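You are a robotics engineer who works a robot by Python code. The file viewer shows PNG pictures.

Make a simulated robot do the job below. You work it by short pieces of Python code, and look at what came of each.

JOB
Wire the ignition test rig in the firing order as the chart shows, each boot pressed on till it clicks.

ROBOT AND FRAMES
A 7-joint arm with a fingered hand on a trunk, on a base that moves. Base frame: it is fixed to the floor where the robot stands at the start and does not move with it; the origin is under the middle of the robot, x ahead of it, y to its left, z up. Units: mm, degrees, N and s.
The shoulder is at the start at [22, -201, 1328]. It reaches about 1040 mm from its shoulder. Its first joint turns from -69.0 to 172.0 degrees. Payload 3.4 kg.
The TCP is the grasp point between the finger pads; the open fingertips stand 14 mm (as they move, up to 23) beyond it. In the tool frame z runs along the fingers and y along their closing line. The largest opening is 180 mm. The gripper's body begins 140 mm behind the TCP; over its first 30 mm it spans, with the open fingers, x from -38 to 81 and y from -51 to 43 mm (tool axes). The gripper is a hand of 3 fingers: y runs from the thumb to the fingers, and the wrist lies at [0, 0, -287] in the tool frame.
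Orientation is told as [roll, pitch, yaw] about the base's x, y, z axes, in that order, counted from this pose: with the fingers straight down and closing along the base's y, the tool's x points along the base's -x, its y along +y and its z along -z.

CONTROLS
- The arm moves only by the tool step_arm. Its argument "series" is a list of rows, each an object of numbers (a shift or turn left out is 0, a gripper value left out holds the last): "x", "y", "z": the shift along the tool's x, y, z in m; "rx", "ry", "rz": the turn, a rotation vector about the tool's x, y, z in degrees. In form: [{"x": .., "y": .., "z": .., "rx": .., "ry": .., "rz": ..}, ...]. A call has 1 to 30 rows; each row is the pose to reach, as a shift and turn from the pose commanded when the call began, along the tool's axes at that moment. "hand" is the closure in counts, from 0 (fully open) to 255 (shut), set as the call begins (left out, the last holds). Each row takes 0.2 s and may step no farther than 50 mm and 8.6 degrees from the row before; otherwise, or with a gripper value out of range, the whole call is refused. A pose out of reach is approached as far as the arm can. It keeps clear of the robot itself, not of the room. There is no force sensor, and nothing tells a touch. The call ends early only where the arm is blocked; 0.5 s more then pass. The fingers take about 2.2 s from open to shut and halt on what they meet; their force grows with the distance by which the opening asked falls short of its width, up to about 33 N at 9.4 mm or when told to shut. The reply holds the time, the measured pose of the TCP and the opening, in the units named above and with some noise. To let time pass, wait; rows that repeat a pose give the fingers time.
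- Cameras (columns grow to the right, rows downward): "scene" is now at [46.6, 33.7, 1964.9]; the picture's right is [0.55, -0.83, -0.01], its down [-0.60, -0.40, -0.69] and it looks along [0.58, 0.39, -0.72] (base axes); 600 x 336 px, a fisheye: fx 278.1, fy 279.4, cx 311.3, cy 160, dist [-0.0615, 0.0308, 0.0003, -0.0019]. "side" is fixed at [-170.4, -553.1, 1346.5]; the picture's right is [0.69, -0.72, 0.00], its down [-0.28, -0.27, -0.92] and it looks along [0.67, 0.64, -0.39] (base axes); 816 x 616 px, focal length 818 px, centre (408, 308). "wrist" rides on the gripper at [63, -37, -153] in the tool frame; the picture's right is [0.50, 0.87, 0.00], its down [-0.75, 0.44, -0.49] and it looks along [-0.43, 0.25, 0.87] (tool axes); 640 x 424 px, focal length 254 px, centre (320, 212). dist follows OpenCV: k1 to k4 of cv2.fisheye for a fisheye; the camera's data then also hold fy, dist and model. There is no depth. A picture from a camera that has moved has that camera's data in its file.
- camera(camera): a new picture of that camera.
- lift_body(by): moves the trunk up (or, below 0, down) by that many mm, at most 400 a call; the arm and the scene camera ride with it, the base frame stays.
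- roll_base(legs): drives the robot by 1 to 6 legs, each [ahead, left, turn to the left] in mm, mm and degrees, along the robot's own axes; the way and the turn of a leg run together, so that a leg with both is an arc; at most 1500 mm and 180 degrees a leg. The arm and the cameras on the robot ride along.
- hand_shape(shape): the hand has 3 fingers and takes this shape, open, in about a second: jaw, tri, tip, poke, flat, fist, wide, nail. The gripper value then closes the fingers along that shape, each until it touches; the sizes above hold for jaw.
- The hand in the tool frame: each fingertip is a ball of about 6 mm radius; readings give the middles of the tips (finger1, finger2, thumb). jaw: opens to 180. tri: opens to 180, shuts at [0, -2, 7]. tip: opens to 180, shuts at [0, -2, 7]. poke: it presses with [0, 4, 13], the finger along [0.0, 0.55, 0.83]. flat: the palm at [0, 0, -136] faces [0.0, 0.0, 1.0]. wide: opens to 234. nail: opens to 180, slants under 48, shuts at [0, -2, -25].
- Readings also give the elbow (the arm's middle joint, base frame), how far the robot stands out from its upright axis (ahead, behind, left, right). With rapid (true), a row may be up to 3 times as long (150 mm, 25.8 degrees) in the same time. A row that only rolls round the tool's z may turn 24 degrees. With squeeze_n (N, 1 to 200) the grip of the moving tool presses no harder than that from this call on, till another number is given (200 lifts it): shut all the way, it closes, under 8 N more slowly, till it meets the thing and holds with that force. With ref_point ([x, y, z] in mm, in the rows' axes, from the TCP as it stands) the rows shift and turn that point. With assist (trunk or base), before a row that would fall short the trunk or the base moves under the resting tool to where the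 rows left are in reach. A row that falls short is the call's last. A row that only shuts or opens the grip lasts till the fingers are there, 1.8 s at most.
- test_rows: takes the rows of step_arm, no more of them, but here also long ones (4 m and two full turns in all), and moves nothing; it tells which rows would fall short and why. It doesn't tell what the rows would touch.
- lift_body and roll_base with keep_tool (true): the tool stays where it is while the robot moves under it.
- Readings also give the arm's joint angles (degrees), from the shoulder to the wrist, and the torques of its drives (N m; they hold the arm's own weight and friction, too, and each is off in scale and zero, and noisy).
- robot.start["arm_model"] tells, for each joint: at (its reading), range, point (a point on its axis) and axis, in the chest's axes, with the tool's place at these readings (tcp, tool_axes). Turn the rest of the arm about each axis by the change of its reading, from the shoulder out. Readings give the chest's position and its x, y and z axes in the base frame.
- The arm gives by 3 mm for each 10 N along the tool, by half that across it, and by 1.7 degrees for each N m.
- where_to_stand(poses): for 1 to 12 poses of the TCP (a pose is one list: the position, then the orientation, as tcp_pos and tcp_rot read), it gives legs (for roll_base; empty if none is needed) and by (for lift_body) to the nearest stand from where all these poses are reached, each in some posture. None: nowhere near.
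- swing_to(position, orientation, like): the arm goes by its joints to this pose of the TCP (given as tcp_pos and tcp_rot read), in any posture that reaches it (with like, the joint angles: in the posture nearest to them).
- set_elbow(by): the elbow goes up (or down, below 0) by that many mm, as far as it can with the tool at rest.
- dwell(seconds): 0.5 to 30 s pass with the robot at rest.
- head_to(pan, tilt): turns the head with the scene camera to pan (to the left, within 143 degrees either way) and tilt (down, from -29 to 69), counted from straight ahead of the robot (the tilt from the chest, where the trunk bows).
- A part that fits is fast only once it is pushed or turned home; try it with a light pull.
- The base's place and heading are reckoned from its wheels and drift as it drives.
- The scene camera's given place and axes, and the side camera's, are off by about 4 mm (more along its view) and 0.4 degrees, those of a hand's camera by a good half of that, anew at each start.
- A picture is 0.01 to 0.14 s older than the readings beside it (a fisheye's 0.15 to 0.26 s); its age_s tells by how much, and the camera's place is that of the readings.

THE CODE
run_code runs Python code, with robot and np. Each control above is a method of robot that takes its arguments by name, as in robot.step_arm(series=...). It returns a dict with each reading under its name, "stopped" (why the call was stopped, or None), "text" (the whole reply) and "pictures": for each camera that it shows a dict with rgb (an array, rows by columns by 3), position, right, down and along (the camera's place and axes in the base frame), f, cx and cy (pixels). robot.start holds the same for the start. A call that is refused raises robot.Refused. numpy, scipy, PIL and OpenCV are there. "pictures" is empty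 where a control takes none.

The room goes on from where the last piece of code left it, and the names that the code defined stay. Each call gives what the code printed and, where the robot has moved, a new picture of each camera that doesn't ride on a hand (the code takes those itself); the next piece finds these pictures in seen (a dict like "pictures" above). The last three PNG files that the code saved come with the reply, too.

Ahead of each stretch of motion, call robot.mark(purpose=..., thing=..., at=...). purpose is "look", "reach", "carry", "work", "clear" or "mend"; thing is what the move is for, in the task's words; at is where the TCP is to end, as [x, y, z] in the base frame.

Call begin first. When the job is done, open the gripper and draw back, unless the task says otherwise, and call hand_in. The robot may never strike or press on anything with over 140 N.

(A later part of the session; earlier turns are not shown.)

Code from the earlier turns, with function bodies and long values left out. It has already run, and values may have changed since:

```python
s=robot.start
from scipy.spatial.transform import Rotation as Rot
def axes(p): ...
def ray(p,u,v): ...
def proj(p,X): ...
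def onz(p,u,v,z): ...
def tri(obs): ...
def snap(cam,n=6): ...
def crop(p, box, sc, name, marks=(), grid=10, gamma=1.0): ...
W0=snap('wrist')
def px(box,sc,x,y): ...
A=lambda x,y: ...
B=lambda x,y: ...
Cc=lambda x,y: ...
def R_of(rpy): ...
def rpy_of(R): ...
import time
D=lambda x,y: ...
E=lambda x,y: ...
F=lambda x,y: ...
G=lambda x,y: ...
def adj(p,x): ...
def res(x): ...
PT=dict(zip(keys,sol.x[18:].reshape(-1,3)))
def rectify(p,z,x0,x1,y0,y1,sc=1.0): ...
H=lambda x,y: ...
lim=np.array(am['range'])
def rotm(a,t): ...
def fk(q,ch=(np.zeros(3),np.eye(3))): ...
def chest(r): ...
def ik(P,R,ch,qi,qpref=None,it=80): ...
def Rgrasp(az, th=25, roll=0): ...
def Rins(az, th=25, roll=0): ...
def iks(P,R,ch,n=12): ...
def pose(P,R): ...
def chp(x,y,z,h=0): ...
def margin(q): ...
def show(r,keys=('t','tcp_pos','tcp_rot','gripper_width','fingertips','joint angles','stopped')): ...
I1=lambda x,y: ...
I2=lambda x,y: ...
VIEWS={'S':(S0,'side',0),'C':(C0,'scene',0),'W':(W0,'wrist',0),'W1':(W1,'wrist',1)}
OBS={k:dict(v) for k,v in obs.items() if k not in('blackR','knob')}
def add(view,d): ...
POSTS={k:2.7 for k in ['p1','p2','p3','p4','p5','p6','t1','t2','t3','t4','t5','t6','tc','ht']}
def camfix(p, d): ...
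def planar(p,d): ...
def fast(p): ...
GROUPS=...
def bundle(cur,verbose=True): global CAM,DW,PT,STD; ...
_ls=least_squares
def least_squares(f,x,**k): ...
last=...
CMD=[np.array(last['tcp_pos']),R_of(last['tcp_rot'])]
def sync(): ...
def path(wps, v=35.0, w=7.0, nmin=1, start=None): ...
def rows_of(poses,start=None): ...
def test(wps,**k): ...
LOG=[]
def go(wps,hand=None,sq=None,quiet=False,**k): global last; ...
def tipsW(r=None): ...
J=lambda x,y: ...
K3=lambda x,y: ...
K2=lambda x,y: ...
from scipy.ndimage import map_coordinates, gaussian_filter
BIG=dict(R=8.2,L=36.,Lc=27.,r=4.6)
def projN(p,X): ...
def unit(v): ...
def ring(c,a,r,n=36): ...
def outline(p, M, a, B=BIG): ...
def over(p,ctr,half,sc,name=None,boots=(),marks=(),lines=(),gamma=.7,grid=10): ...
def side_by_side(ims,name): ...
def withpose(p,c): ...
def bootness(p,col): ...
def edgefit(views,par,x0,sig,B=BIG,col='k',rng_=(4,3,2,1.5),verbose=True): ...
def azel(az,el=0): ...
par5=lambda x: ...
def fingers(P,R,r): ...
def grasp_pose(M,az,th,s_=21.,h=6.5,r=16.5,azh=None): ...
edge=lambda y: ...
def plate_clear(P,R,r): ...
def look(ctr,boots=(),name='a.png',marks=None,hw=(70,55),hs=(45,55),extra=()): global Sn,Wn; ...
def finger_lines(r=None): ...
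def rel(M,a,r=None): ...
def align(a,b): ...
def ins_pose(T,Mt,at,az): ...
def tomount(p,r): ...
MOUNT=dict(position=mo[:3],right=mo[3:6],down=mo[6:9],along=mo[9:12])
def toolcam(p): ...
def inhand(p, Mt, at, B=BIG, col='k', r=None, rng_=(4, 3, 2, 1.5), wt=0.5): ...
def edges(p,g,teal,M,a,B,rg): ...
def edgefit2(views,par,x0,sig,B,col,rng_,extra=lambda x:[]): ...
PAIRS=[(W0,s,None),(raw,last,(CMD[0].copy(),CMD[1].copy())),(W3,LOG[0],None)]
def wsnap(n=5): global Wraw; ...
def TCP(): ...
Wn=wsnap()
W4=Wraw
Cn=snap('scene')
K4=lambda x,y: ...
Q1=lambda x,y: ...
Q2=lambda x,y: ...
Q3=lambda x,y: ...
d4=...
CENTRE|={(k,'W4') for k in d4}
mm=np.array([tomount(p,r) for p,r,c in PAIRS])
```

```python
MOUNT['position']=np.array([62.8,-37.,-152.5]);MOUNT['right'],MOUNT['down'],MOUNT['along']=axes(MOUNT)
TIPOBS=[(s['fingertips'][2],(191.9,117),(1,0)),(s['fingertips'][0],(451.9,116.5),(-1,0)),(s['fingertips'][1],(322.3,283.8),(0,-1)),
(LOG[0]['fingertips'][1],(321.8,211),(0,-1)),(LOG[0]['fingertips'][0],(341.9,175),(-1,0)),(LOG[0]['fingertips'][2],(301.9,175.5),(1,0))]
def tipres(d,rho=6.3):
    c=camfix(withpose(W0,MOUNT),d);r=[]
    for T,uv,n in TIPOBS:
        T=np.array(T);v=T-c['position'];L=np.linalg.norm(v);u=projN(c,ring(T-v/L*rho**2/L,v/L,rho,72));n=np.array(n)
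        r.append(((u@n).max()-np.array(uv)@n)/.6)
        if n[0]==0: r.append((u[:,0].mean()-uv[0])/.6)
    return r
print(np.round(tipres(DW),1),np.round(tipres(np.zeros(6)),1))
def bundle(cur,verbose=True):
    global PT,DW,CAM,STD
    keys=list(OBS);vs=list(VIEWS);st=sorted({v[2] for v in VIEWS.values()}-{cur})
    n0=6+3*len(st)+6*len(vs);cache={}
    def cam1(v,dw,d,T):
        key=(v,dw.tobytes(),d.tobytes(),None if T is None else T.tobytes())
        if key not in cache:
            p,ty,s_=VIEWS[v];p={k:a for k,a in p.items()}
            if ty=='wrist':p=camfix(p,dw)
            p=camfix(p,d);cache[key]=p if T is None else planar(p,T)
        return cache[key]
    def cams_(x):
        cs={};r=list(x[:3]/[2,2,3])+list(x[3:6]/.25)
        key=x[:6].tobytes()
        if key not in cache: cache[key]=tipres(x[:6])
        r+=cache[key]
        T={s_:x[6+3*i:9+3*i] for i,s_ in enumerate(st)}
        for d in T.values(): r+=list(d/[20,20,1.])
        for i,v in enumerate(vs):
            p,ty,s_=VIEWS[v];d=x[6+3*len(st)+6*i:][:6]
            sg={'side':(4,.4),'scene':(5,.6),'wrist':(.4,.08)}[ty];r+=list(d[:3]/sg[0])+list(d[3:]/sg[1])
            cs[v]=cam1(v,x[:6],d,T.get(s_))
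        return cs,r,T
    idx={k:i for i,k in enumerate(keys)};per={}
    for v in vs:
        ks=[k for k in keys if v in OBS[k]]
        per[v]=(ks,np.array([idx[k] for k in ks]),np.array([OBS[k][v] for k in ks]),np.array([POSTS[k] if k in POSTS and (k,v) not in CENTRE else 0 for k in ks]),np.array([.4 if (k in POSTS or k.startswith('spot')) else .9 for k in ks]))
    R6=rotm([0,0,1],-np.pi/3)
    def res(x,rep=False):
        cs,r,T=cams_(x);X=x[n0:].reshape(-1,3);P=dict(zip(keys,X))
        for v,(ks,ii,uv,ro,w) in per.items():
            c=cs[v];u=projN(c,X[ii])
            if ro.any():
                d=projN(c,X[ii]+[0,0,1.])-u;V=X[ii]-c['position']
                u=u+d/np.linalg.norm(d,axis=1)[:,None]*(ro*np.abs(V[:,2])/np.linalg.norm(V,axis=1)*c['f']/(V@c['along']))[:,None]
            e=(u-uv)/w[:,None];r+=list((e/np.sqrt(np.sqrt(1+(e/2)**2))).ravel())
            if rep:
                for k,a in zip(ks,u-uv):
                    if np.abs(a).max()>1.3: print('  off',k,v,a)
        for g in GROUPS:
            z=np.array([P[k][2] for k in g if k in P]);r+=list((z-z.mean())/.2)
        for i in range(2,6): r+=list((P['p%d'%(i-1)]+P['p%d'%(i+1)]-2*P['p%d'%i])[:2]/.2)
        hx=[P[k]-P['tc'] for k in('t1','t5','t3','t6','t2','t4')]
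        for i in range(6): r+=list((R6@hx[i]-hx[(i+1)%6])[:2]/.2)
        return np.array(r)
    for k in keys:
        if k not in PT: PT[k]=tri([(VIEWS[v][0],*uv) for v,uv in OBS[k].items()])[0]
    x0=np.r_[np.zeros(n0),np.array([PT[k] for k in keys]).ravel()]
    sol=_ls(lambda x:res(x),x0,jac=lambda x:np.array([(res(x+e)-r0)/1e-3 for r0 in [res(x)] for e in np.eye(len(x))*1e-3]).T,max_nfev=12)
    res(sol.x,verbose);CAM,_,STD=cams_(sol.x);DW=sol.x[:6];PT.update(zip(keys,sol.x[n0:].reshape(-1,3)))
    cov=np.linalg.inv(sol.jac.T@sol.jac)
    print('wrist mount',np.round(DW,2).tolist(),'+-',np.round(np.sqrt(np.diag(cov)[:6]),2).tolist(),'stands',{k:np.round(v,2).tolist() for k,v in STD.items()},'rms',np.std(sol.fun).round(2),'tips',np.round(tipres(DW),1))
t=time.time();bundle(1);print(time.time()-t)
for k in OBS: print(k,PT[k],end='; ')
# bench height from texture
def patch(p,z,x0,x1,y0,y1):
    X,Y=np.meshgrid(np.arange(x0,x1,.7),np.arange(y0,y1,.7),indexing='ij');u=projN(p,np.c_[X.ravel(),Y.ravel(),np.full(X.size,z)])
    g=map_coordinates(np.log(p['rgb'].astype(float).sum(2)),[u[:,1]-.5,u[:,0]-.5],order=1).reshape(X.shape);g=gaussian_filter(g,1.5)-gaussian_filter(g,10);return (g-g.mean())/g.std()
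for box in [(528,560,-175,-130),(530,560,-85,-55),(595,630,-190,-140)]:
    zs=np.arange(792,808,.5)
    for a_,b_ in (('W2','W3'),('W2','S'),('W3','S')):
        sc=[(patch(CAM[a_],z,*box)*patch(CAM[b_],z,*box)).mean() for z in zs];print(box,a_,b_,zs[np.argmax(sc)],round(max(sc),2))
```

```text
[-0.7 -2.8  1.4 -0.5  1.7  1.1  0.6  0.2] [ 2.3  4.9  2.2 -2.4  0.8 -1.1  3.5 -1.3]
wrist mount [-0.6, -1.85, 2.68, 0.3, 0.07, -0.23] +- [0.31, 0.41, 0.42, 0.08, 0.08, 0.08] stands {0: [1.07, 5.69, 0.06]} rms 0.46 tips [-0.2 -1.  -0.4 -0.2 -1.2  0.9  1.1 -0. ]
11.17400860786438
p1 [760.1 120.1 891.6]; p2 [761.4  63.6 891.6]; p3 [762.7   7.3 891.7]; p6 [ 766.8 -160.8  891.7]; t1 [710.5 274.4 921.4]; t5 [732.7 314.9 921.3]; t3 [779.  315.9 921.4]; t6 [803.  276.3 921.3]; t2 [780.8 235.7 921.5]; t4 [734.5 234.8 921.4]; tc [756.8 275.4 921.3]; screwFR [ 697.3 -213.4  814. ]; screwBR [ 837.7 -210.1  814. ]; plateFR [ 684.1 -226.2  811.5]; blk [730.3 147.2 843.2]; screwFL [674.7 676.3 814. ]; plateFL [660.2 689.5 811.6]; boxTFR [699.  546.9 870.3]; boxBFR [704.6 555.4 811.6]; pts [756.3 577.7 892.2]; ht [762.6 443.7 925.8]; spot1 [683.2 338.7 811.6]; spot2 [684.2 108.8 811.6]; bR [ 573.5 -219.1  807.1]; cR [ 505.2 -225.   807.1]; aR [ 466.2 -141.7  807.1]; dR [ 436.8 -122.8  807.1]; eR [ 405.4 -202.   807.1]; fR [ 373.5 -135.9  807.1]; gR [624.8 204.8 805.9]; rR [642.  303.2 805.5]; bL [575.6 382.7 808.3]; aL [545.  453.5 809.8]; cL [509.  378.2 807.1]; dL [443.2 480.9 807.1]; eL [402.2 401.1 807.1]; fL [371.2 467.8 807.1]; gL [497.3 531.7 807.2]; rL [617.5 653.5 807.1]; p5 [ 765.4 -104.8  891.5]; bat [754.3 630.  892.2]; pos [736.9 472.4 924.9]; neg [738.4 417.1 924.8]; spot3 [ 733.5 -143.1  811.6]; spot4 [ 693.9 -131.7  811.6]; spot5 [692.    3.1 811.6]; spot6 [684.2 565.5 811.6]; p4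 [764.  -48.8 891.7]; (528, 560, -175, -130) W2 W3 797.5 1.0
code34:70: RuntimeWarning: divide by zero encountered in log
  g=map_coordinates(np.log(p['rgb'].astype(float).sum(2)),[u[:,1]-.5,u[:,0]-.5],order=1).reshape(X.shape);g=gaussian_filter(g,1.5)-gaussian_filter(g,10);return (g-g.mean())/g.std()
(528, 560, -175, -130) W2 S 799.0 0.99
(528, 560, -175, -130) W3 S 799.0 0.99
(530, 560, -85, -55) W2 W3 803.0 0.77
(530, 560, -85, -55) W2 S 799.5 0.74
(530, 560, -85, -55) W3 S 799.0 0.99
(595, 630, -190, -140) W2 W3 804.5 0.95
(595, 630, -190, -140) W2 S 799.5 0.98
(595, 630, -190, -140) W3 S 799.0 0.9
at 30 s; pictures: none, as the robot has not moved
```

```python
ZT=799.3
Sn=withpose(Sn,CAM['S'])
K5=lambda x,y:px((270,220),7,x,y)
for z in (807,811,815): print(z,onz(Sn,*K5(256,881),z),onz(Sn,*K5(377,838),z))
for uv,z in [(K5(470,785),815),(K5(570,718),815),(K5(740,665),815),(K5(815,600),815),(K5(925,570),815)]: print(onz(Sn,*uv,z))
print('orange b',[onz(Sn,*K5(*uv),803.5) for uv in [(305,820),(385,875),(470,925)]])
# scene camera: fix its pose on known landmarks
K6=lambda x,y:px((205,95),8,x,y)
lm={'screwFL':K6(50,697),'spot6':K6(220,637),'spot2':K6(963,426),'rL':K6(101,778),'gL':K6(344,914),'aL':K6(458,800),'dL':K6(461,980),'ht':K6(350,365),'t5':K6(588,353),'fL':K6(518,1097)}
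def fixscene(C,lm):
    so=_ls(lambda d:np.r_[d[:3]/5,d[3:]/1.,np.ravel([(proj(camfix(C,d),PT[k])-uv)/.4 for k,uv in lm.items()])],np.zeros(6));return so.x,np.std(so.fun)
DC,e=fixscene(Cn,lm);print(DC,e);Cn_=camfix(Cn,DC)
print('kR',onz(Cn_,*K6(424,194),810))
x=edgefit2([Sn],par5,np.r_[onz(Sn,*K5(256,881),812),185,-5],[5,5,4,15,10],BIG,'k',(2,1.5,1.5));print(x)
over(Sn,x[:3],(40,30),14,'a.png',boots=[(*par5(x),BIG)],gamma=.6)
Mk,ak=par5(x)
for dz in (0,100):
  ch=(chest(last)[0]+[0,0,dz],chest(last)[1])
  for th in (50,60,90):
    for roll in (0,120,-120):
        R=Rgrasp(185,th,roll);o=sorted(iks(Mk-ak*24,R,ch,n=8),key=lambda a:-margin(a[0]))
        print(dz,th,roll,[(int(margin(q)),q.round().astype(int).tolist()) for q,_ in o[:2]])
```

```text
807 [551.1 349.9 807. ] [584.4 347.6 807. ]
811 [545.8 343.3 811. ] [578.9 341.  811. ]
815 [540.5 336.6 815. ] [573.3 334.4 815. ]
[606.5 340.7 815. ]
[647.7 351.9 815. ]
[696.7 345.7 815. ]
[737.5 361.2 815. ]
[769.9 355.2 815. ]
orange b [array([584.4, 372.5, 803.5]), array([577.7, 337.4, 803.5]), array([573.6, 304.7, 803.5])]
[  1.3   0.4 -10.6  -0.1  -0.5  -0.2] 0.779957573250178
kR [953.5 380.6 810. ]
edges [31] [545.9 340.9 812.7 183.7  -9.2]
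0 50 0 []
0 50 120 []
0 50 -120 []
0 60 0 [(19, [72, 11, -95, 55, 99, -95, 40])]
0 60 120 [(15, [71, 7, -98, 28, -82, 96, -44])]
0 60 -120 [(19, [72, 11, -95, 55, 99, -95, -80]), (15, [71, 7, -98, 28, -81, 96, 76])]
0 90 0 [(33, [65, 31, -91, 100, 66, -80, 67])]
0 90 120 [(42, [73, 29, -96, 78, -103, 73, -13]), (1, [23, -10, -17, 89, -3, -114, 134])]
0 90 -120 [(41, [71, 29, -94, 79, -104, 74, 107]), (33, [65, 31, -91, 100, 66, -80, -53])]
100 50 0 []
100 50 120 []
100 50 -120 []
100 60 0 []
100 60 120 []
100 60 -120 []
100 90 0 [(32, [45, 24, -74, 87, 49, -82, 55])]
100 90 120 [(47, [63, 25, -95, 67, -108, 66, -18]), (14, [20, -8, -19, 78, -1, -99, 136])]
100 90 -120 [(47, [62, 25, -93, 67, -109, 67, 102]), (37, [51, 26, -84, 88, 55, -77, -61])]
at 30 s; pictures: a.png
```

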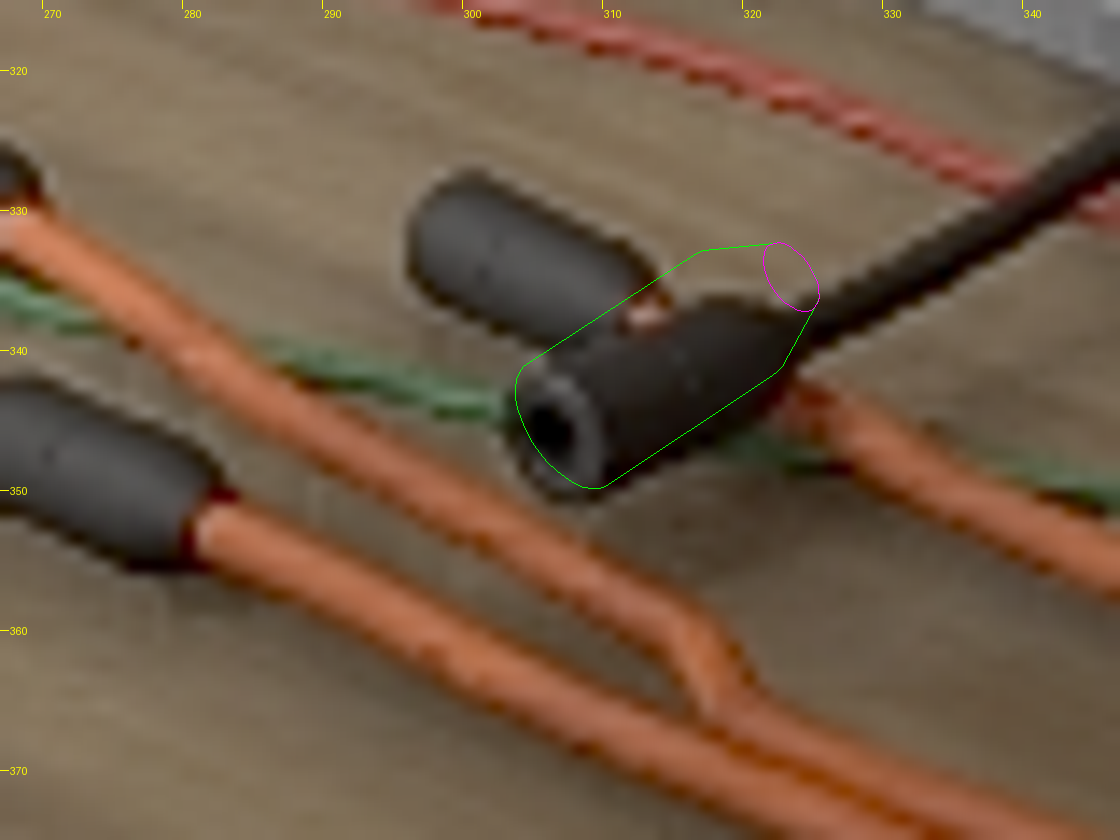

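```python
def Rpick(az,k=0):
    # tool down; the mouth points to azimuth az and lies along tool -x (turned by k toward the thumb)
    x_=-azel(az);z=np.array([0,0,-1.]);return np.c_[x_,np.cross(z,x_),z]@rotm([0,0,1],-np.radians(k))
def Rlevel(psi,k=0,el=0):
    z=azel(psi,-el);x_=azel(psi,90-el);return np.c_[x_,np.cross(z,x_),z]@rotm([0,0,1],-np.radians(k))
ch=chest(last)
KP=[('bR',[577,-186,807],Rpick(-90)),('fR',[375,-100,807],Rpick(-90)),('p6',PT['p6']+[0,0,45],Rlevel(-25)),('p1',PT['p1']+[0,0,45],Rlevel(-25)),('bL',[600,250,807],Rpick(95)),('fL',[372,435,807],Rpick(90)),('t6',PT['t6']+[0,0,45],Rlevel(-25)),('ht',PT['ht']+[0,0,45],Rlevel(-25)),('bat',PT['bat']+[0,0,40],Rlevel(-15)),('rL',[617,625,807],Rpick(90))]
for k,P,R in KP:
    o=sorted(iks(P,R,ch,n=12),key=lambda a:-margin(a[0]))
    for q,pts in o[:4]: print(' ',k,int(margin(q)),q.round(),'elbow',pts[3].round())
```

```text
bR 42 [ 52.  61. -67.  66.  78. -73.   3.] elbow [ 235. -107. 1205.]
  bR 32 [ 73.   9. 105.  66. 101.  72. 102.] elbow [ 413.  124. 1208.]
  bR 28 [ 70.  11.  95.  41. -77. -75. -54.] elbow [ 404.  110. 1195.]
  bR 12 [ 54.  58. -64.  40. -98.  73. 159.] elbow [ 249.  -98. 1204.]
  fR 18 [-30.  75.   2. 116.  65. -70.  26.] elbow [  38. -160. 1229.]
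  fR 18 [  7.  90. -46. 116.  70. -55.  33.] elbow [  84. -171. 1308.]
  fR 18 [ 33.  90. -72. 116.  70. -55.  33.] elbow [  84. -171. 1308.]
  fR 15 [ 79.  -7. 119. 116. 115.  69.  64.] elbow [ 431.  236. 1234.]
  p6 43 [  15.   38.  -15.   58.  -96.  -25. -129.] elbow [ 164.  -15. 1034.]
  p6 37 [ 13.  40. -11.  80. 127.  28.   5.] elbow [ 155.  -28. 1042.]
  p6 27 [20.  5. 26. 69. -7.  2. 92.] elbow [213. 169. 976.]
  p6 24 [22.  2. 33. 78. 38. -9. 43.] elbow [220. 185. 978.]
  p1 37 [ 10.  15. -16.  96. 119.  44. -16.] elbow [152. 125. 963.]
  p1 15 [   9.   -8.   10.   76. -121.  -19. -157.] elbow [143. 258. 953.]
  bL 43 [  70.   37.  -92.   74. -102.   72.   35.] elbow [ 364.   10. 1212.]
  fL 28 [  70.   23. -102.  106. -114.   76.   88.] elbow [ 398.   92. 1192.]
  fL 8 [  62.   26. -104.  125.   54.  -84.  -76.] elbow [ 370.   72. 1150.]
  t6 25 [ 22.   2. -28.  86. 112.  55. -16.] elbow [224. 214. 978.]
  ht 18 [  53.   -2. -101.   57.  -28.  -94. -153.] elbow [ 355.  257. 1085.]
  ht 14 [ 29.  -9. -46.  75. 108.  73. -11.] elbow [ 253.  296. 1004.]
  rL 2 [  70.  -20.  -90.   18. -103.   74.   41.] elbow [ 383.  377. 1201.]
at 30 s; pictures: none, as the robot has not moved
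```

```python
x=edgefit2([CAM['W3'],CAM['W2'],CAM['S']],par5,np.r_[574,-236,807.2,-90,0],[4,4,1,10,1],BIG,'k',(3,2,1.5));print(x)
Mb,ab=par5(x)
def pick_pose(M,az,s_=49.,h=6.6,yoff=5.5,k=0):
    R=Rpick(az,k);c=np.array(M,float)-azel(az)*s_;c[2]=ZT+h
    return c-R@np.array([0,-yoff,7.1]),R
Pp,Rp=pick_pose(Mb,x[3])
wp=[(CMD[0]+[-25,-25,45],CMD[1]),(np.array([640,20,990.]),Rot.from_matrix([CMD[1],Rp]).mean([.4,.6]).as_matrix()),(Pp+[0,10,90],Rp),(Pp+[0,0,35],Rp)]
test(wp)
```

```text
edges [67, 49, 86] [ 574.2 -234.2  806.5  -89.9   -0.4]
every row is in reach
fingertips at the last pose, as now bent (base frame): [[585.0, -173.0, 841.0], [585.0, -195.0, 841.0], [566.0, -184.0, 841.0]]
at 30 s; pictures: scene, side
```

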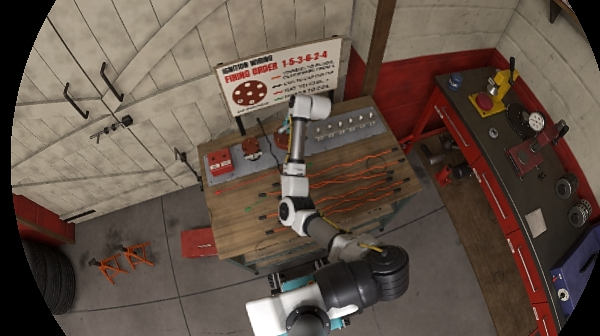

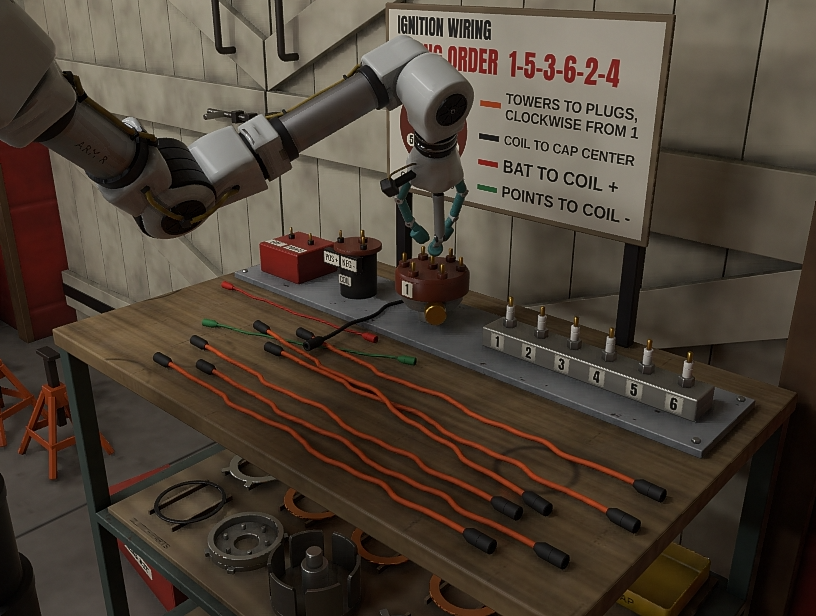

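```python
robot.mark(purpose='reach',thing='orange lead for plug 6, right end',at=Pp.tolist())
go(wp,hand=210,v=40,w=7.5)
print(last['elbow'],last['joint torques'])
Wn=wsnap();Sn=withpose(snap('side',4),CAM['S'])
x=edgefit2([Wn,CAM['S']],par5,np.r_[Mb,-90,0],[4,4,1,10,1],BIG,'k',(3,2,1.5));print(x)
M,a=par5(x);look(M-35*a,[(M,a,BIG)])
```

```text
t 33.7 n 16 tcp [578.9, -183.3, 849.1] err [-0.7  1.9  1.1] [-0.3 -0.2 -0.1] w 32.8 tips [[18.8, 10.6, 7.4], [-19.9, 11.1, 7.0], [-0.3, -21.9, 6.8]] q [ 57.   9.  58.  53. -42. -94. -50.]
[378.5, 121.0, 1140.7] [22.42, 3.93, -6.78, 4.25, -0.86, 0.06, -0.17]
edges [90, 86] [ 575.6 -233.5  805.9  -89.8   -0.2]
at 34 s; pictures: scene, side, a.png
```

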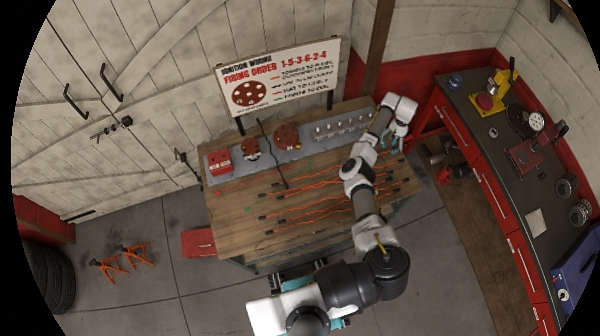

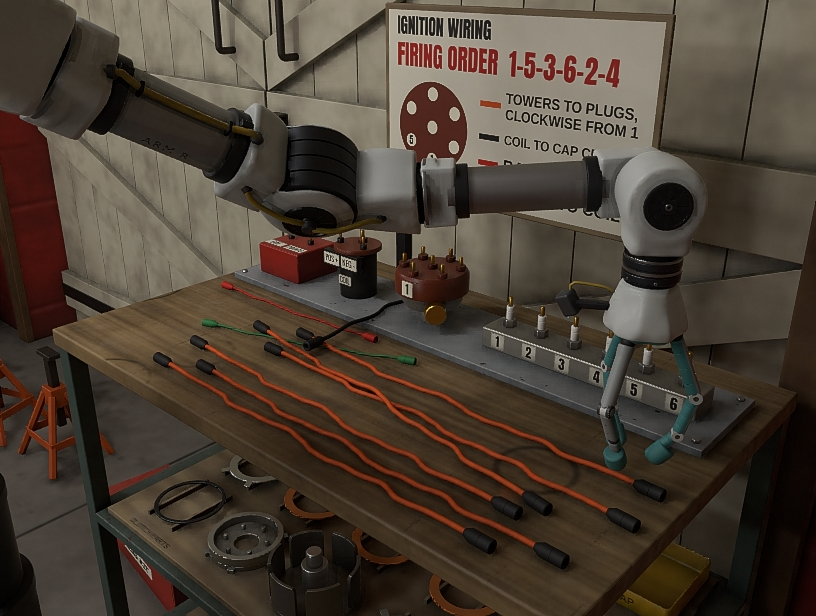

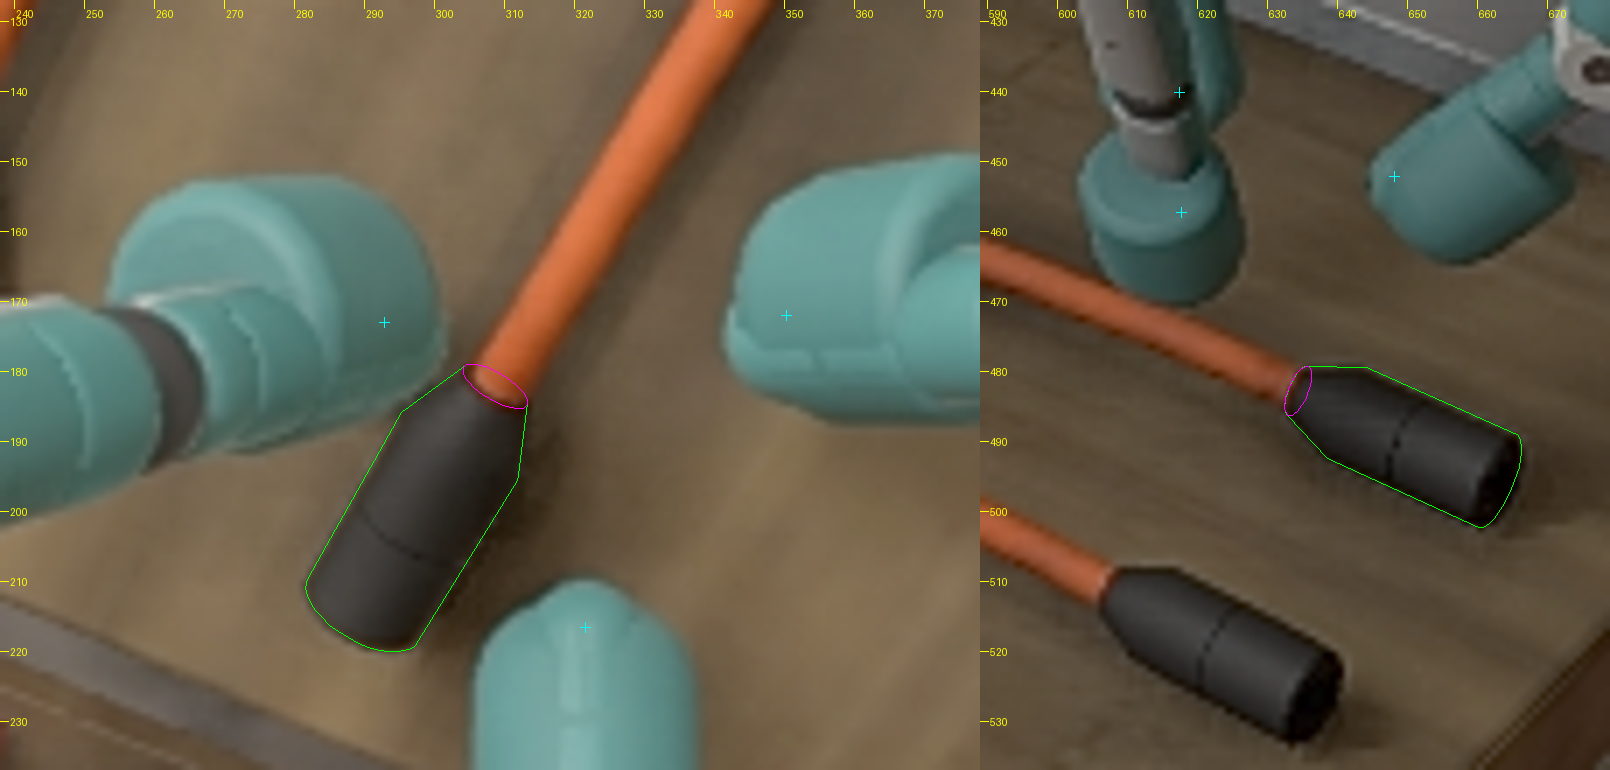

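```python
Pp,Rp=pick_pose((M+Mb)/2,-89.8)
go([(Pp,Rp)],v=15);print(last['joint torques'])
go([(Pp,Rp)],hand=255,sq=8);print(last['joint torques'])
look(M-35*a,[(M,a,BIG)])
```

```text
t 35.1 n 4 tcp [580.7, -183.6, 814.6] err [0.5 1.3 1.6] [-0.2 -0.2 -0.2] w 32.8 tips [[18.8, 10.6, 7.4], [-19.9, 11.1, 7.0], [-0.3, -21.9, 6.8]] q [ 56.  10.  60.  48. -42. -89. -48.]
[21.56, 3.27, -5.79, 3.93, -0.87, -0.04, -0.12]
t 36.1 n 1 tcp [580.1, -184.3, 814.4] err [-0.1  0.6  1.4] [-0.2 -0.1 -0.1] w 12.5 tips [[9.9, 5.8, 7.2], [-10.1, 7.9, 7.4], [0.0, -11.9, 7.2]] q [ 56.  10.  60.  48. -42. -89. -48.]
[21.54, 4.09, -5.65, 3.9, -0.92, -0.12, -0.09]
at 36 s; pictures: scene, side, a.png
```

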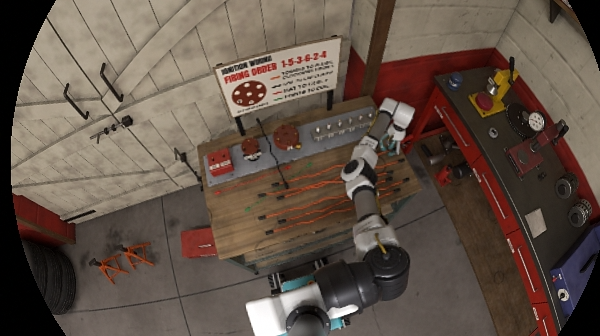

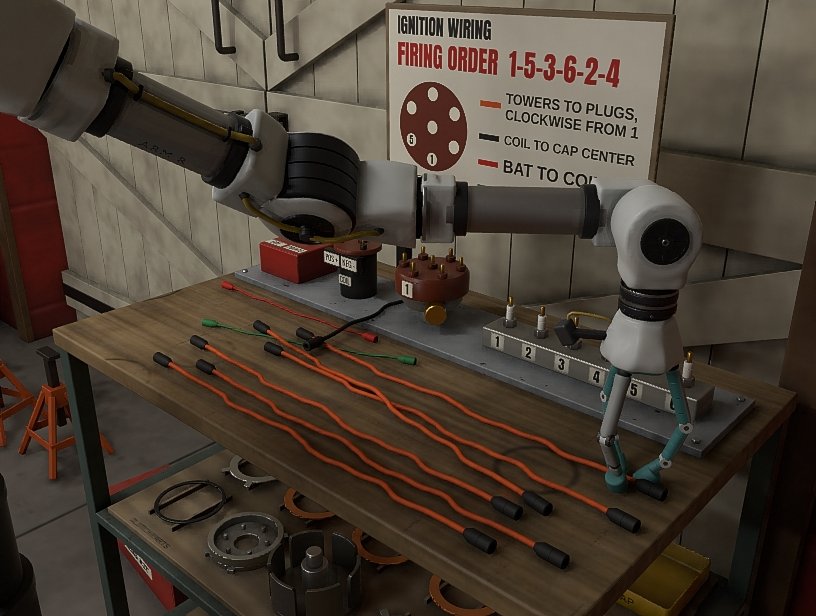

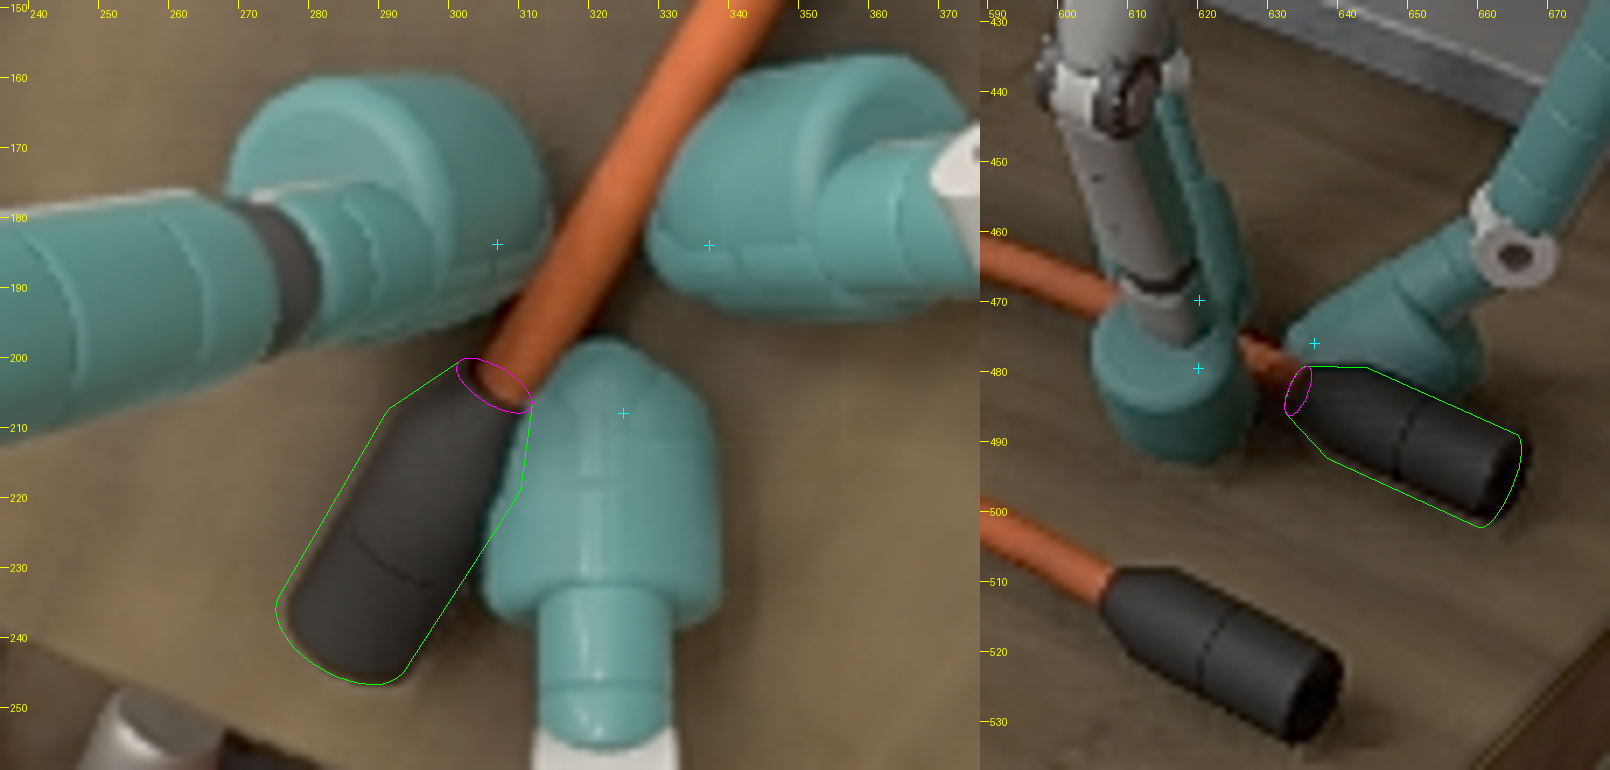

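```python
def inhand2(p,Mt=None,at=None,B=BIG,col='k',r=None,rng_=(4,3,2,1.5),z0=None):
    # boot held by its lead: axis near tool -x, between thumb and fingers
    r=r or last;T=np.array(r['fingertips']);tc=toolcam(p)
    if Mt is None: Mt=np.array([-49,-2.5,5.8]);at=np.array([-1.,0,0])
    def par(x): return x[:3],unit([-1,x[3],x[4]])
    def extra(x):
        M,a=par(x);c=M-a*(M[0]/a[0]);return [(c[2]-(T[:,2].mean()-1.2 if z0 is None else z0))/.7,(c[1]-((T[0,1]+T[1,1])/2+T[2,1])/2)/.7]
    x=edgefit2([tc],par,np.r_[Mt,-at[1]/at[0],-at[2]/at[0]],[4,3,3,.15,.15],B,col,rng_,extra)
    M,a=par(x);print('in hand: mouth',M,'axis',a*100,'at grip',M-a*(M[0]/a[0]));return M,a
Mt,at=inhand2(Wn)
robot.mark(purpose='carry',thing='orange lead to plug 6',at=(PT['p6']+[0,0,36]).tolist())
go([(Pp+[0,5,45],Rp)],v=20)
Wn=wsnap();Mt,at=inhand2(Wn,Mt,at);P,R=TCP();M,a=P+R@Mt,R@at;look(M-25*a,[(M,a,BIG)])
def ikmin(P,R,ch,q,it=15):
    q=np.array(q,float)
    for i in range(it):
        p,Rr,pts,ax=fk(q,ch);e=np.r_[(P-p)/300,Rot.from_matrix(R@Rr.T).as_rotvec()]
        J=np.vstack([np.cross(ax,p-pts).T/300,ax.T]);dq=J.T@np.linalg.solve(J@J.T+1e-3*np.eye(6),e)
        q=np.clip(q+np.degrees(dq),lim[:,0],lim[:,1])
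    p,Rr,pts,ax=fk(q,ch);return q,np.linalg.norm(P-p)+np.degrees(np.linalg.norm(Rot.from_matrix(R@Rr.T).as_rotvec())),pts
def sim(wp,every=4,q=None,start=None,ch=None,**k):
    q=np.array(last['joint angles']) if q is None else q;ch=ch or chest(last);ps=path(wp,start=start,**k);mx=0;me=0
    for i,(P,R) in enumerate(ps):
        q2,e,pts=ikmin(P,R,ch,q);mx=max(mx,np.abs(q2-q).max());me=max(me,e);q=q2
        if every and i%every==0: print('   ',P.round(),q.round(),'wrist',pts[5].round(),'elbow',pts[3].round())
    print(' end',q.round(),'n',len(ps),'max step',round(mx),'err',round(me,1),'wrist',pts[5].round(),'elbow',pts[3].round());return q
def ins2(T,Mt,at,psi,el=0):
    R=Rlevel(psi,0,el);R=align(R@at,np.array([0,0,-1.]))@R;return np.array(T)-R@Mt,R
def slerp(Ra,Rb,t): return Rot.from_rotvec(Rot.from_matrix(Rb@Ra.T).as_rotvec()*t).as_matrix()@Ra
for psi in (-45,-25,-10,0):
    Pi,Ri=ins2(PT['p6']+[0,0,12],Mt,at,psi);print(psi)
    sim([(np.array([650,-150,950.]),slerp(Rp,Ri,.5)),(Pi+[-10,0,20],Ri),(Pi,Ri)],every=6)
```

```text
edges [80] in hand: mouth [-48.8  -2.9   9.5] axis [-99.8   0.9   6.7] at grip [ 0.  -3.3  6.2]
t 37.5 n 4 tcp [580.5, -179.3, 857.8] err [ 0.3  0.6 -0.2] [-0.2 -0.1 -0.1] w 2.6 tips [[6.2, 7.2, 7.9], [-9.1, 5.0, 7.7], [-0.2, -10.1, 7.7]] q [ 58.   8.  59.  54. -44. -95. -50.]
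edges [83] in hand: mouth [-50.8  -2.4  15.5] axis [-98.6   1.8  16.7] at grip [ 0.  -3.3  6.9]
-45
    [ 583. -178.  864.] [ 59.   9.  60.  53. -42. -94. -49.] wrist [ 572. -182. 1151.] elbow [ 385.  124. 1145.]
    [ 622. -155.  928.] [ 65.  -0.  75.  80. -33. -92. -37.] wrist [ 480. -170. 1177.] elbow [ 407.  182. 1170.]
    [ 661. -150.  956.] [ 70. -10.  90.  97. -16. -76. -25.] wrist [ 431. -103. 1120.] elbow [ 416.  250. 1196.]
    [ 702. -155.  971.] [ 75. -20. 104.  99.  12. -48. -18.] wrist [ 471.   -2. 1047.] elbow [ 411.  313. 1219.]
 end [ 70. -20. 102.  85.  38. -26. -25.] n 23 max step 8 err 0.0 wrist [ 559.   42. 1005.] elbow [ 403.  313. 1194.]
-25
    [ 583. -177.  865.] [ 59.   9.  60.  53. -42. -95. -49.] wrist [ 573. -184. 1151.] elbow [ 385.  122. 1147.]
    [ 627. -153.  933.] [ 67.   4.  77.  74. -32. -96. -37.] wrist [ 485. -196. 1179.] elbow [ 409.  155. 1183.]
    [ 670. -151.  959.] [ 73.  -3.  95.  90. -15. -86. -27.] wrist [ 427. -150. 1113.] elbow [ 424.  198. 1212.]
    [ 725. -160.  975.] [ 79.  -9. 113.  93.  11. -65. -23.] wrist [ 464.  -54. 1032.] elbow [ 431.  242. 1242.]
 end [ 78.  -8. 115.  85.  18. -57. -25.] n 21 max step 6 err 0.0 wrist [ 502.  -42. 1005.] elbow [ 428.  235. 1230.]
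-10
    [ 583. -177.  865.] [ 59.  10.  60.  52. -42. -95. -49.] wrist [ 574. -185. 1152.] elbow [ 385.  120. 1148.]
    [ 630. -152.  936.] [ 68.   7.  77.  69. -32. -99. -38.] wrist [ 493. -218. 1180.] elbow [ 408.  132. 1192.]
    [ 675. -153.  961.] [ 74.   4.  97.  82. -16. -92. -28.] wrist [ 432. -193. 1109.] elbow [ 421.  151. 1218.]
    [ 753. -163.  972.] [ 79.   2. 115.  81.   5. -74. -23.] wrist [ 474. -114. 1020.] elbow [ 430.  172. 1240.]
 end [ 78.   3. 116.  78.   6. -72. -24.] n 20 max step 5 err 0.0 wrist [ 481. -114. 1005.] elbow [ 426.  166. 1229.]
0
    [ 583. -177.  865.] [ 59.  10.  60.  52. -42. -95. -49.] wrist [ 574. -186. 1152.] elbow [ 385.  119. 1149.]
    [ 633. -152.  938.] [  69.   10.   78.   65.  -31. -101.  -37.] wrist [ 499. -233. 1179.] elbow [ 407.  114. 1199.]
    [ 681. -154.  963.] [ 75.   9.  98.  75. -16. -95. -28.] wrist [ 438. -221. 1101.] elbow [ 415.  118. 1221.]
    [ 760. -164.  956.] [ 76.  10. 115.  69.   1. -80. -23.] wrist [ 477. -165. 1005.] elbow [ 416.  120. 1221.]
 end [ 76.  10. 115.  69.   1. -80. -23.] n 19 max step 5 err 0.0 wrist [ 477. -165. 1005.] elbow [ 416.  120. 1221.]
at 37 s; pictures: scene, side, a.png
```

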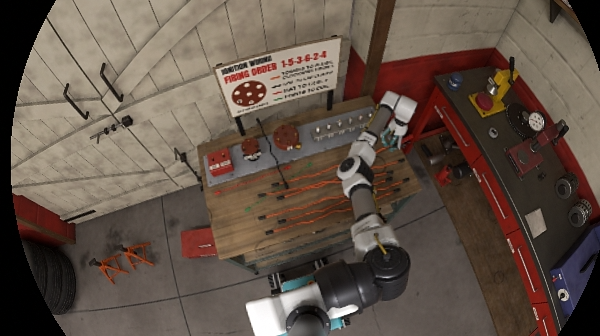

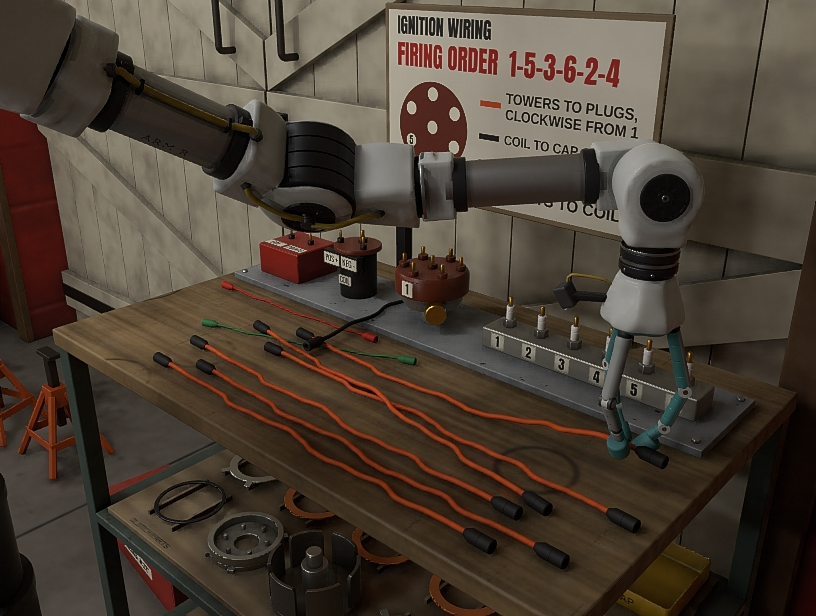

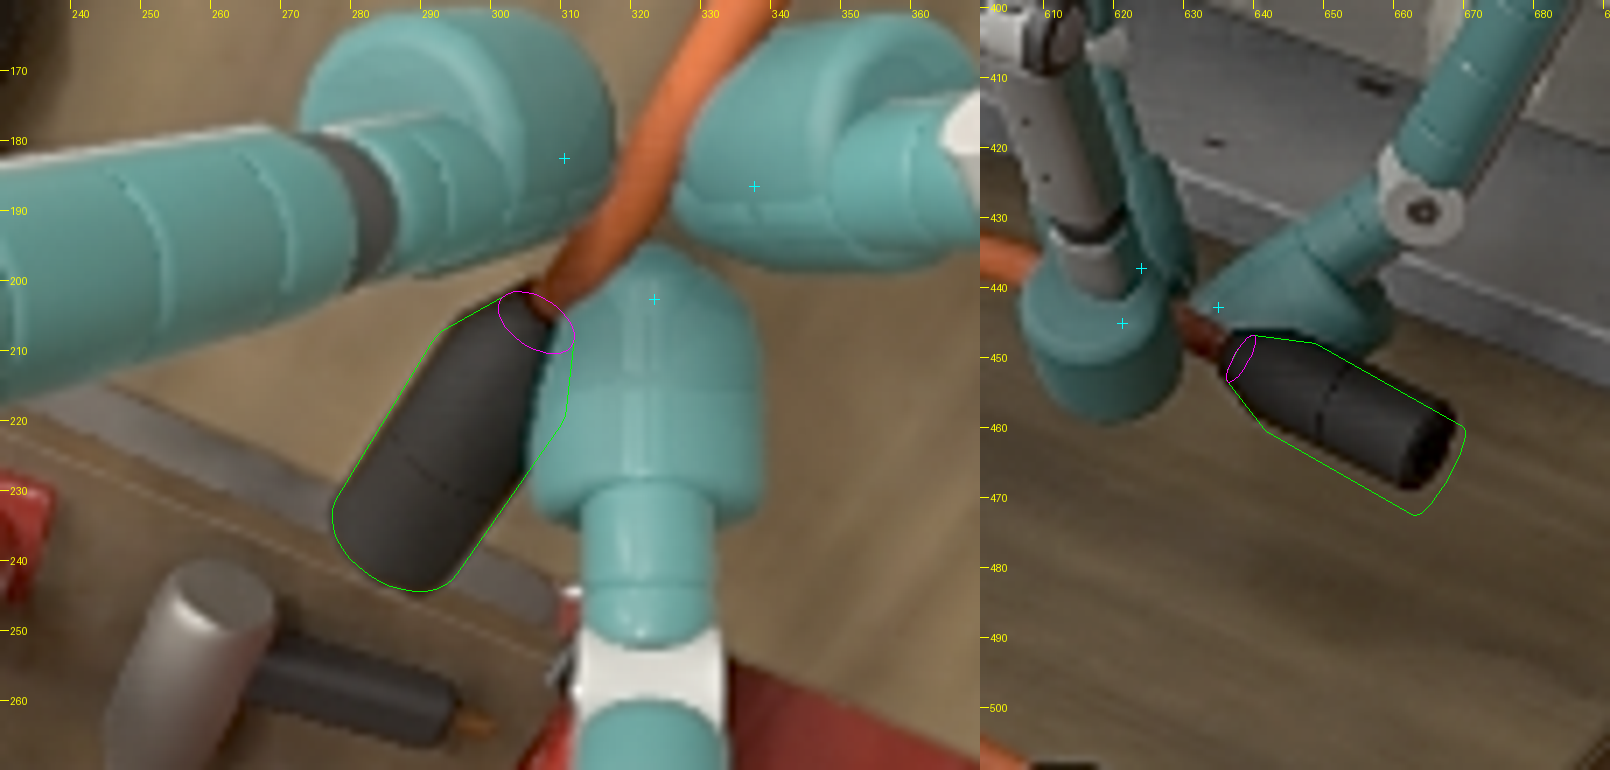

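```python
x=edgefit2([Wn,Sn],par5,np.r_[M,-90,-7],[4,4,4,8,8],BIG,'k',(4,3,2,1.5));M,a=par5(x);Mt,at=R.T@(M-P),R.T@a;print(Mt,at*100)
Pi,Ri=ins2(PT['p6']+[0,0,12],Mt,at,-25)
wp=[(np.array([650,-150,950.]),slerp(Rp,Ri,.5)),(Pi+[-10,0,18],Ri),(Pi,Ri)]
go(wp,v=30,w=7)
Wn=wsnap();Mt,at=inhand2(Wn,Mt,at);P,R=TCP();M,a=P+R@Mt,R@at;print(M,a*100,PT['p6'])
look(M,[(M,a,BIG)],extra=[PT['p6'],PT['p5']],hw=(70,70),hs=(45,70))
```

```text
edges [84, 43] [-49.7  -2.8  14. ] [-98.4   0.8  17.6]
t 42.1 n 21 tcp [759.7, -159.2, 956.7] err [-1.1  2.4  1.6] [-0.1  0.  -0.4] w 2.7 tips [[6.2, 5.2, 6.4], [-8.0, 8.3, 8.2], [-0.7, -9.1, 8.9]] q [ 78.  -9. 114.  86.  18. -56. -25.]
edges [20] in hand: mouth [-51.6   0.5  11.5] axis [-99.5   2.6   9.5] at grip [ 0.  -0.9  6.6]
[ 762.3 -163.3  904.6] [ -8.2   1.9 -99.6] [ 766.8 -160.8  891.7]
at 42 s; pictures: scene, side, a.png
```

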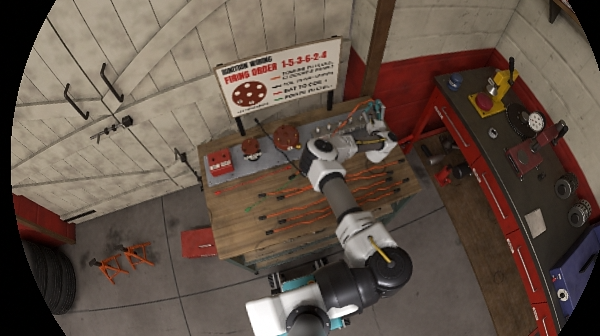

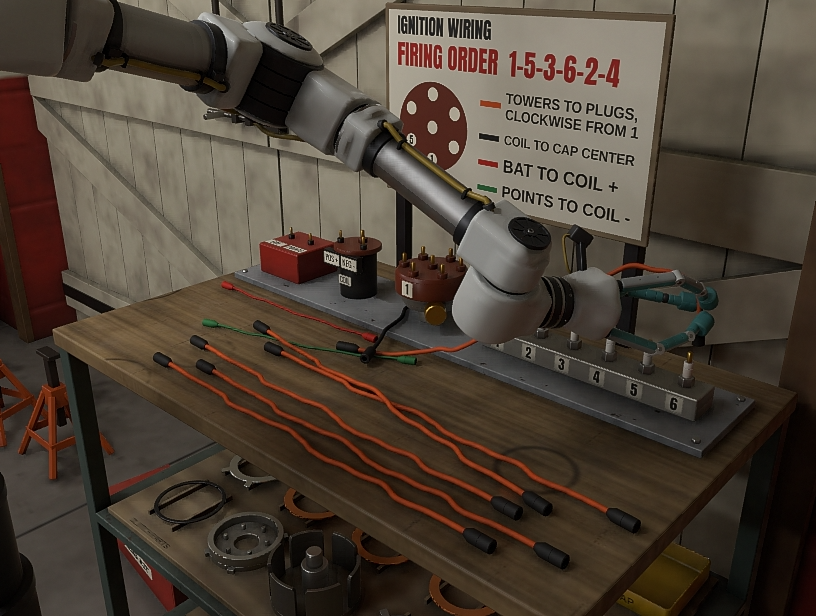

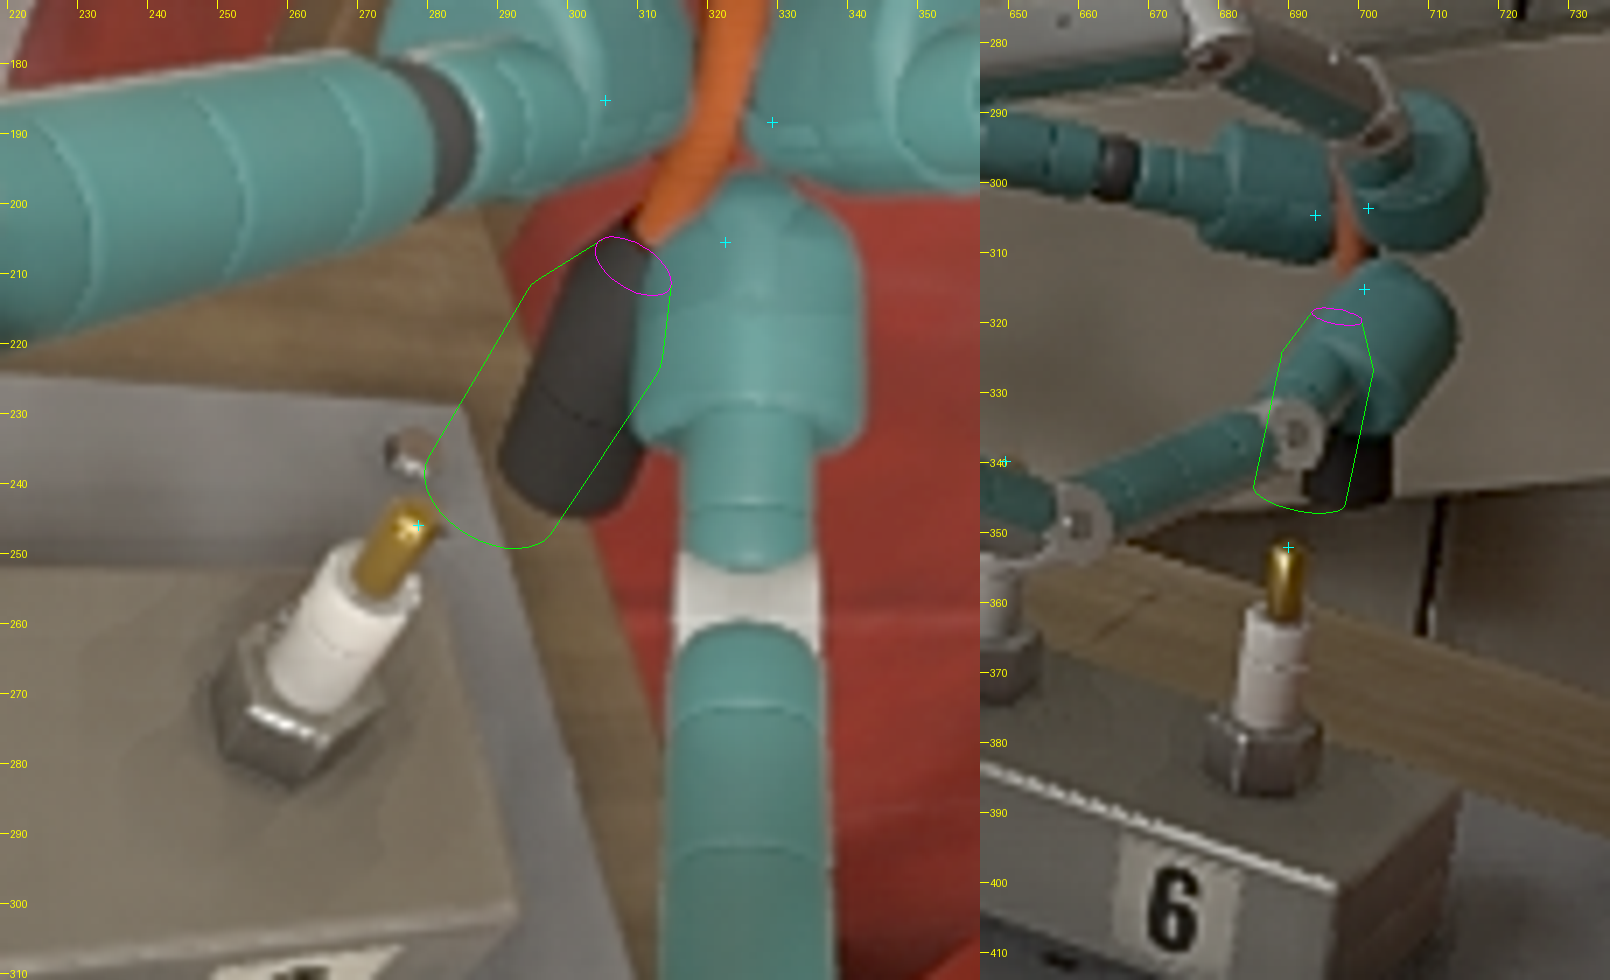

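```python
_boot0=bootness
def bootness(p,col):
    if col=='o':
        f=p['rgb'].astype(float);S=f.sum(2)+1;return gaussian_filter(4*(f[...,1]-f[...,2])/S,.5),_boot0(p,'k')[1]
    return _boot0(p,col)
def tipsW(r=None):
    r=r or last
    P,R=TCP() if PAIRS[-1][1] is r else (np.array(r['tcp_pos']),R_of(r['tcp_rot']))
    return P+np.array(r['fingertips'])@R.T
PB=dict(R=3.,L=14.,Lc=12.5,r=2.1);PS=dict(R=2.,L=12.,Lc=11.,r=1.3);DN=np.array([0,0,-1.])
def fitpost(views,k,B=PB,sig=1.5):
    x=edgefit2(views,lambda x:(x+DN*B['L'],DN),PT[k].copy(),[sig,sig,sig],B,'o',(3,2,1.5));print('post',k,x,'vs model',x-PT[k]);return x
def parv(x): return x[:3],unit([x[3],x[4],-1])
def fitheld(views,M,a,B=BIG,col='k',rng_=(4,3,2,1.5),grip=True):
    P,R=TCP();T=np.array(last['fingertips']);g=P+R@np.array([-5,((T[0,1]+T[1,1])/2+T[2,1])/2,T[:,2].mean()-.5])
    def extra(x):
        M,a=parv(x);return np.cross(g-M,a)/1.5 if grip else []
    x=edgefit2(views,parv,np.r_[M,-a[0]/a[2],-a[1]/a[2]],[4,4,4,.2,.2],B,col,rng_,extra);M,a=parv(x)
    print('mouth',M,'axis',a*100,'| tool',R.T@(M-P),R.T@a*100,'grip off',np.linalg.norm(np.cross(g-M,a)).round(1));return M,a
M0,e=tri([(Wn,299.8,238.8),(Sn,698.8,343.8)]);print(M0,e)
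M,a=fitheld([Wn,Sn],M0,unit(M0-(P+R@[0,-2,7])))
Tp=fitpost([Wn,Sn],'p6')
def shw(M,a,Tp,B=BIG,Bp=PB,name='a.png',hw=(38,45),hs=(22,45),sc=13):
    bs=[(M,a,B),(Tp+DN*Bp['L'],DN,Bp)];c=M+[0,0,5]
    side_by_side([over(Wn,c,hw,sc,boots=bs),over(Sn,c,hs,sc,boots=bs,gamma=.55)],name)
shw(M,a,Tp);print('cmd vs actual',P-CMD[0],np.degrees(Rot.from_matrix(R@CMD[1].T).as_rotvec()))
```

```text
[ 763.2 -171.6  908.1] [array([ 0.3, -0.5]), array([-0.3,  0.2])]
edges [66, 17] mouth [ 764.5 -172.5  907.8] axis [ -4.7 -18.7 -98.1] | tool [-47.3   7.8  16.7] [-95.8  19.7  21. ] grip off 0.3
edges [38, 30] post p6 [ 767.6 -160.6  892. ] vs model [0.8 0.2 0.3]
cmd vs actual [-0.5 -0.8  2.2] [-0.   0.1 -0.3]
at 42 s; pictures: a.png
```

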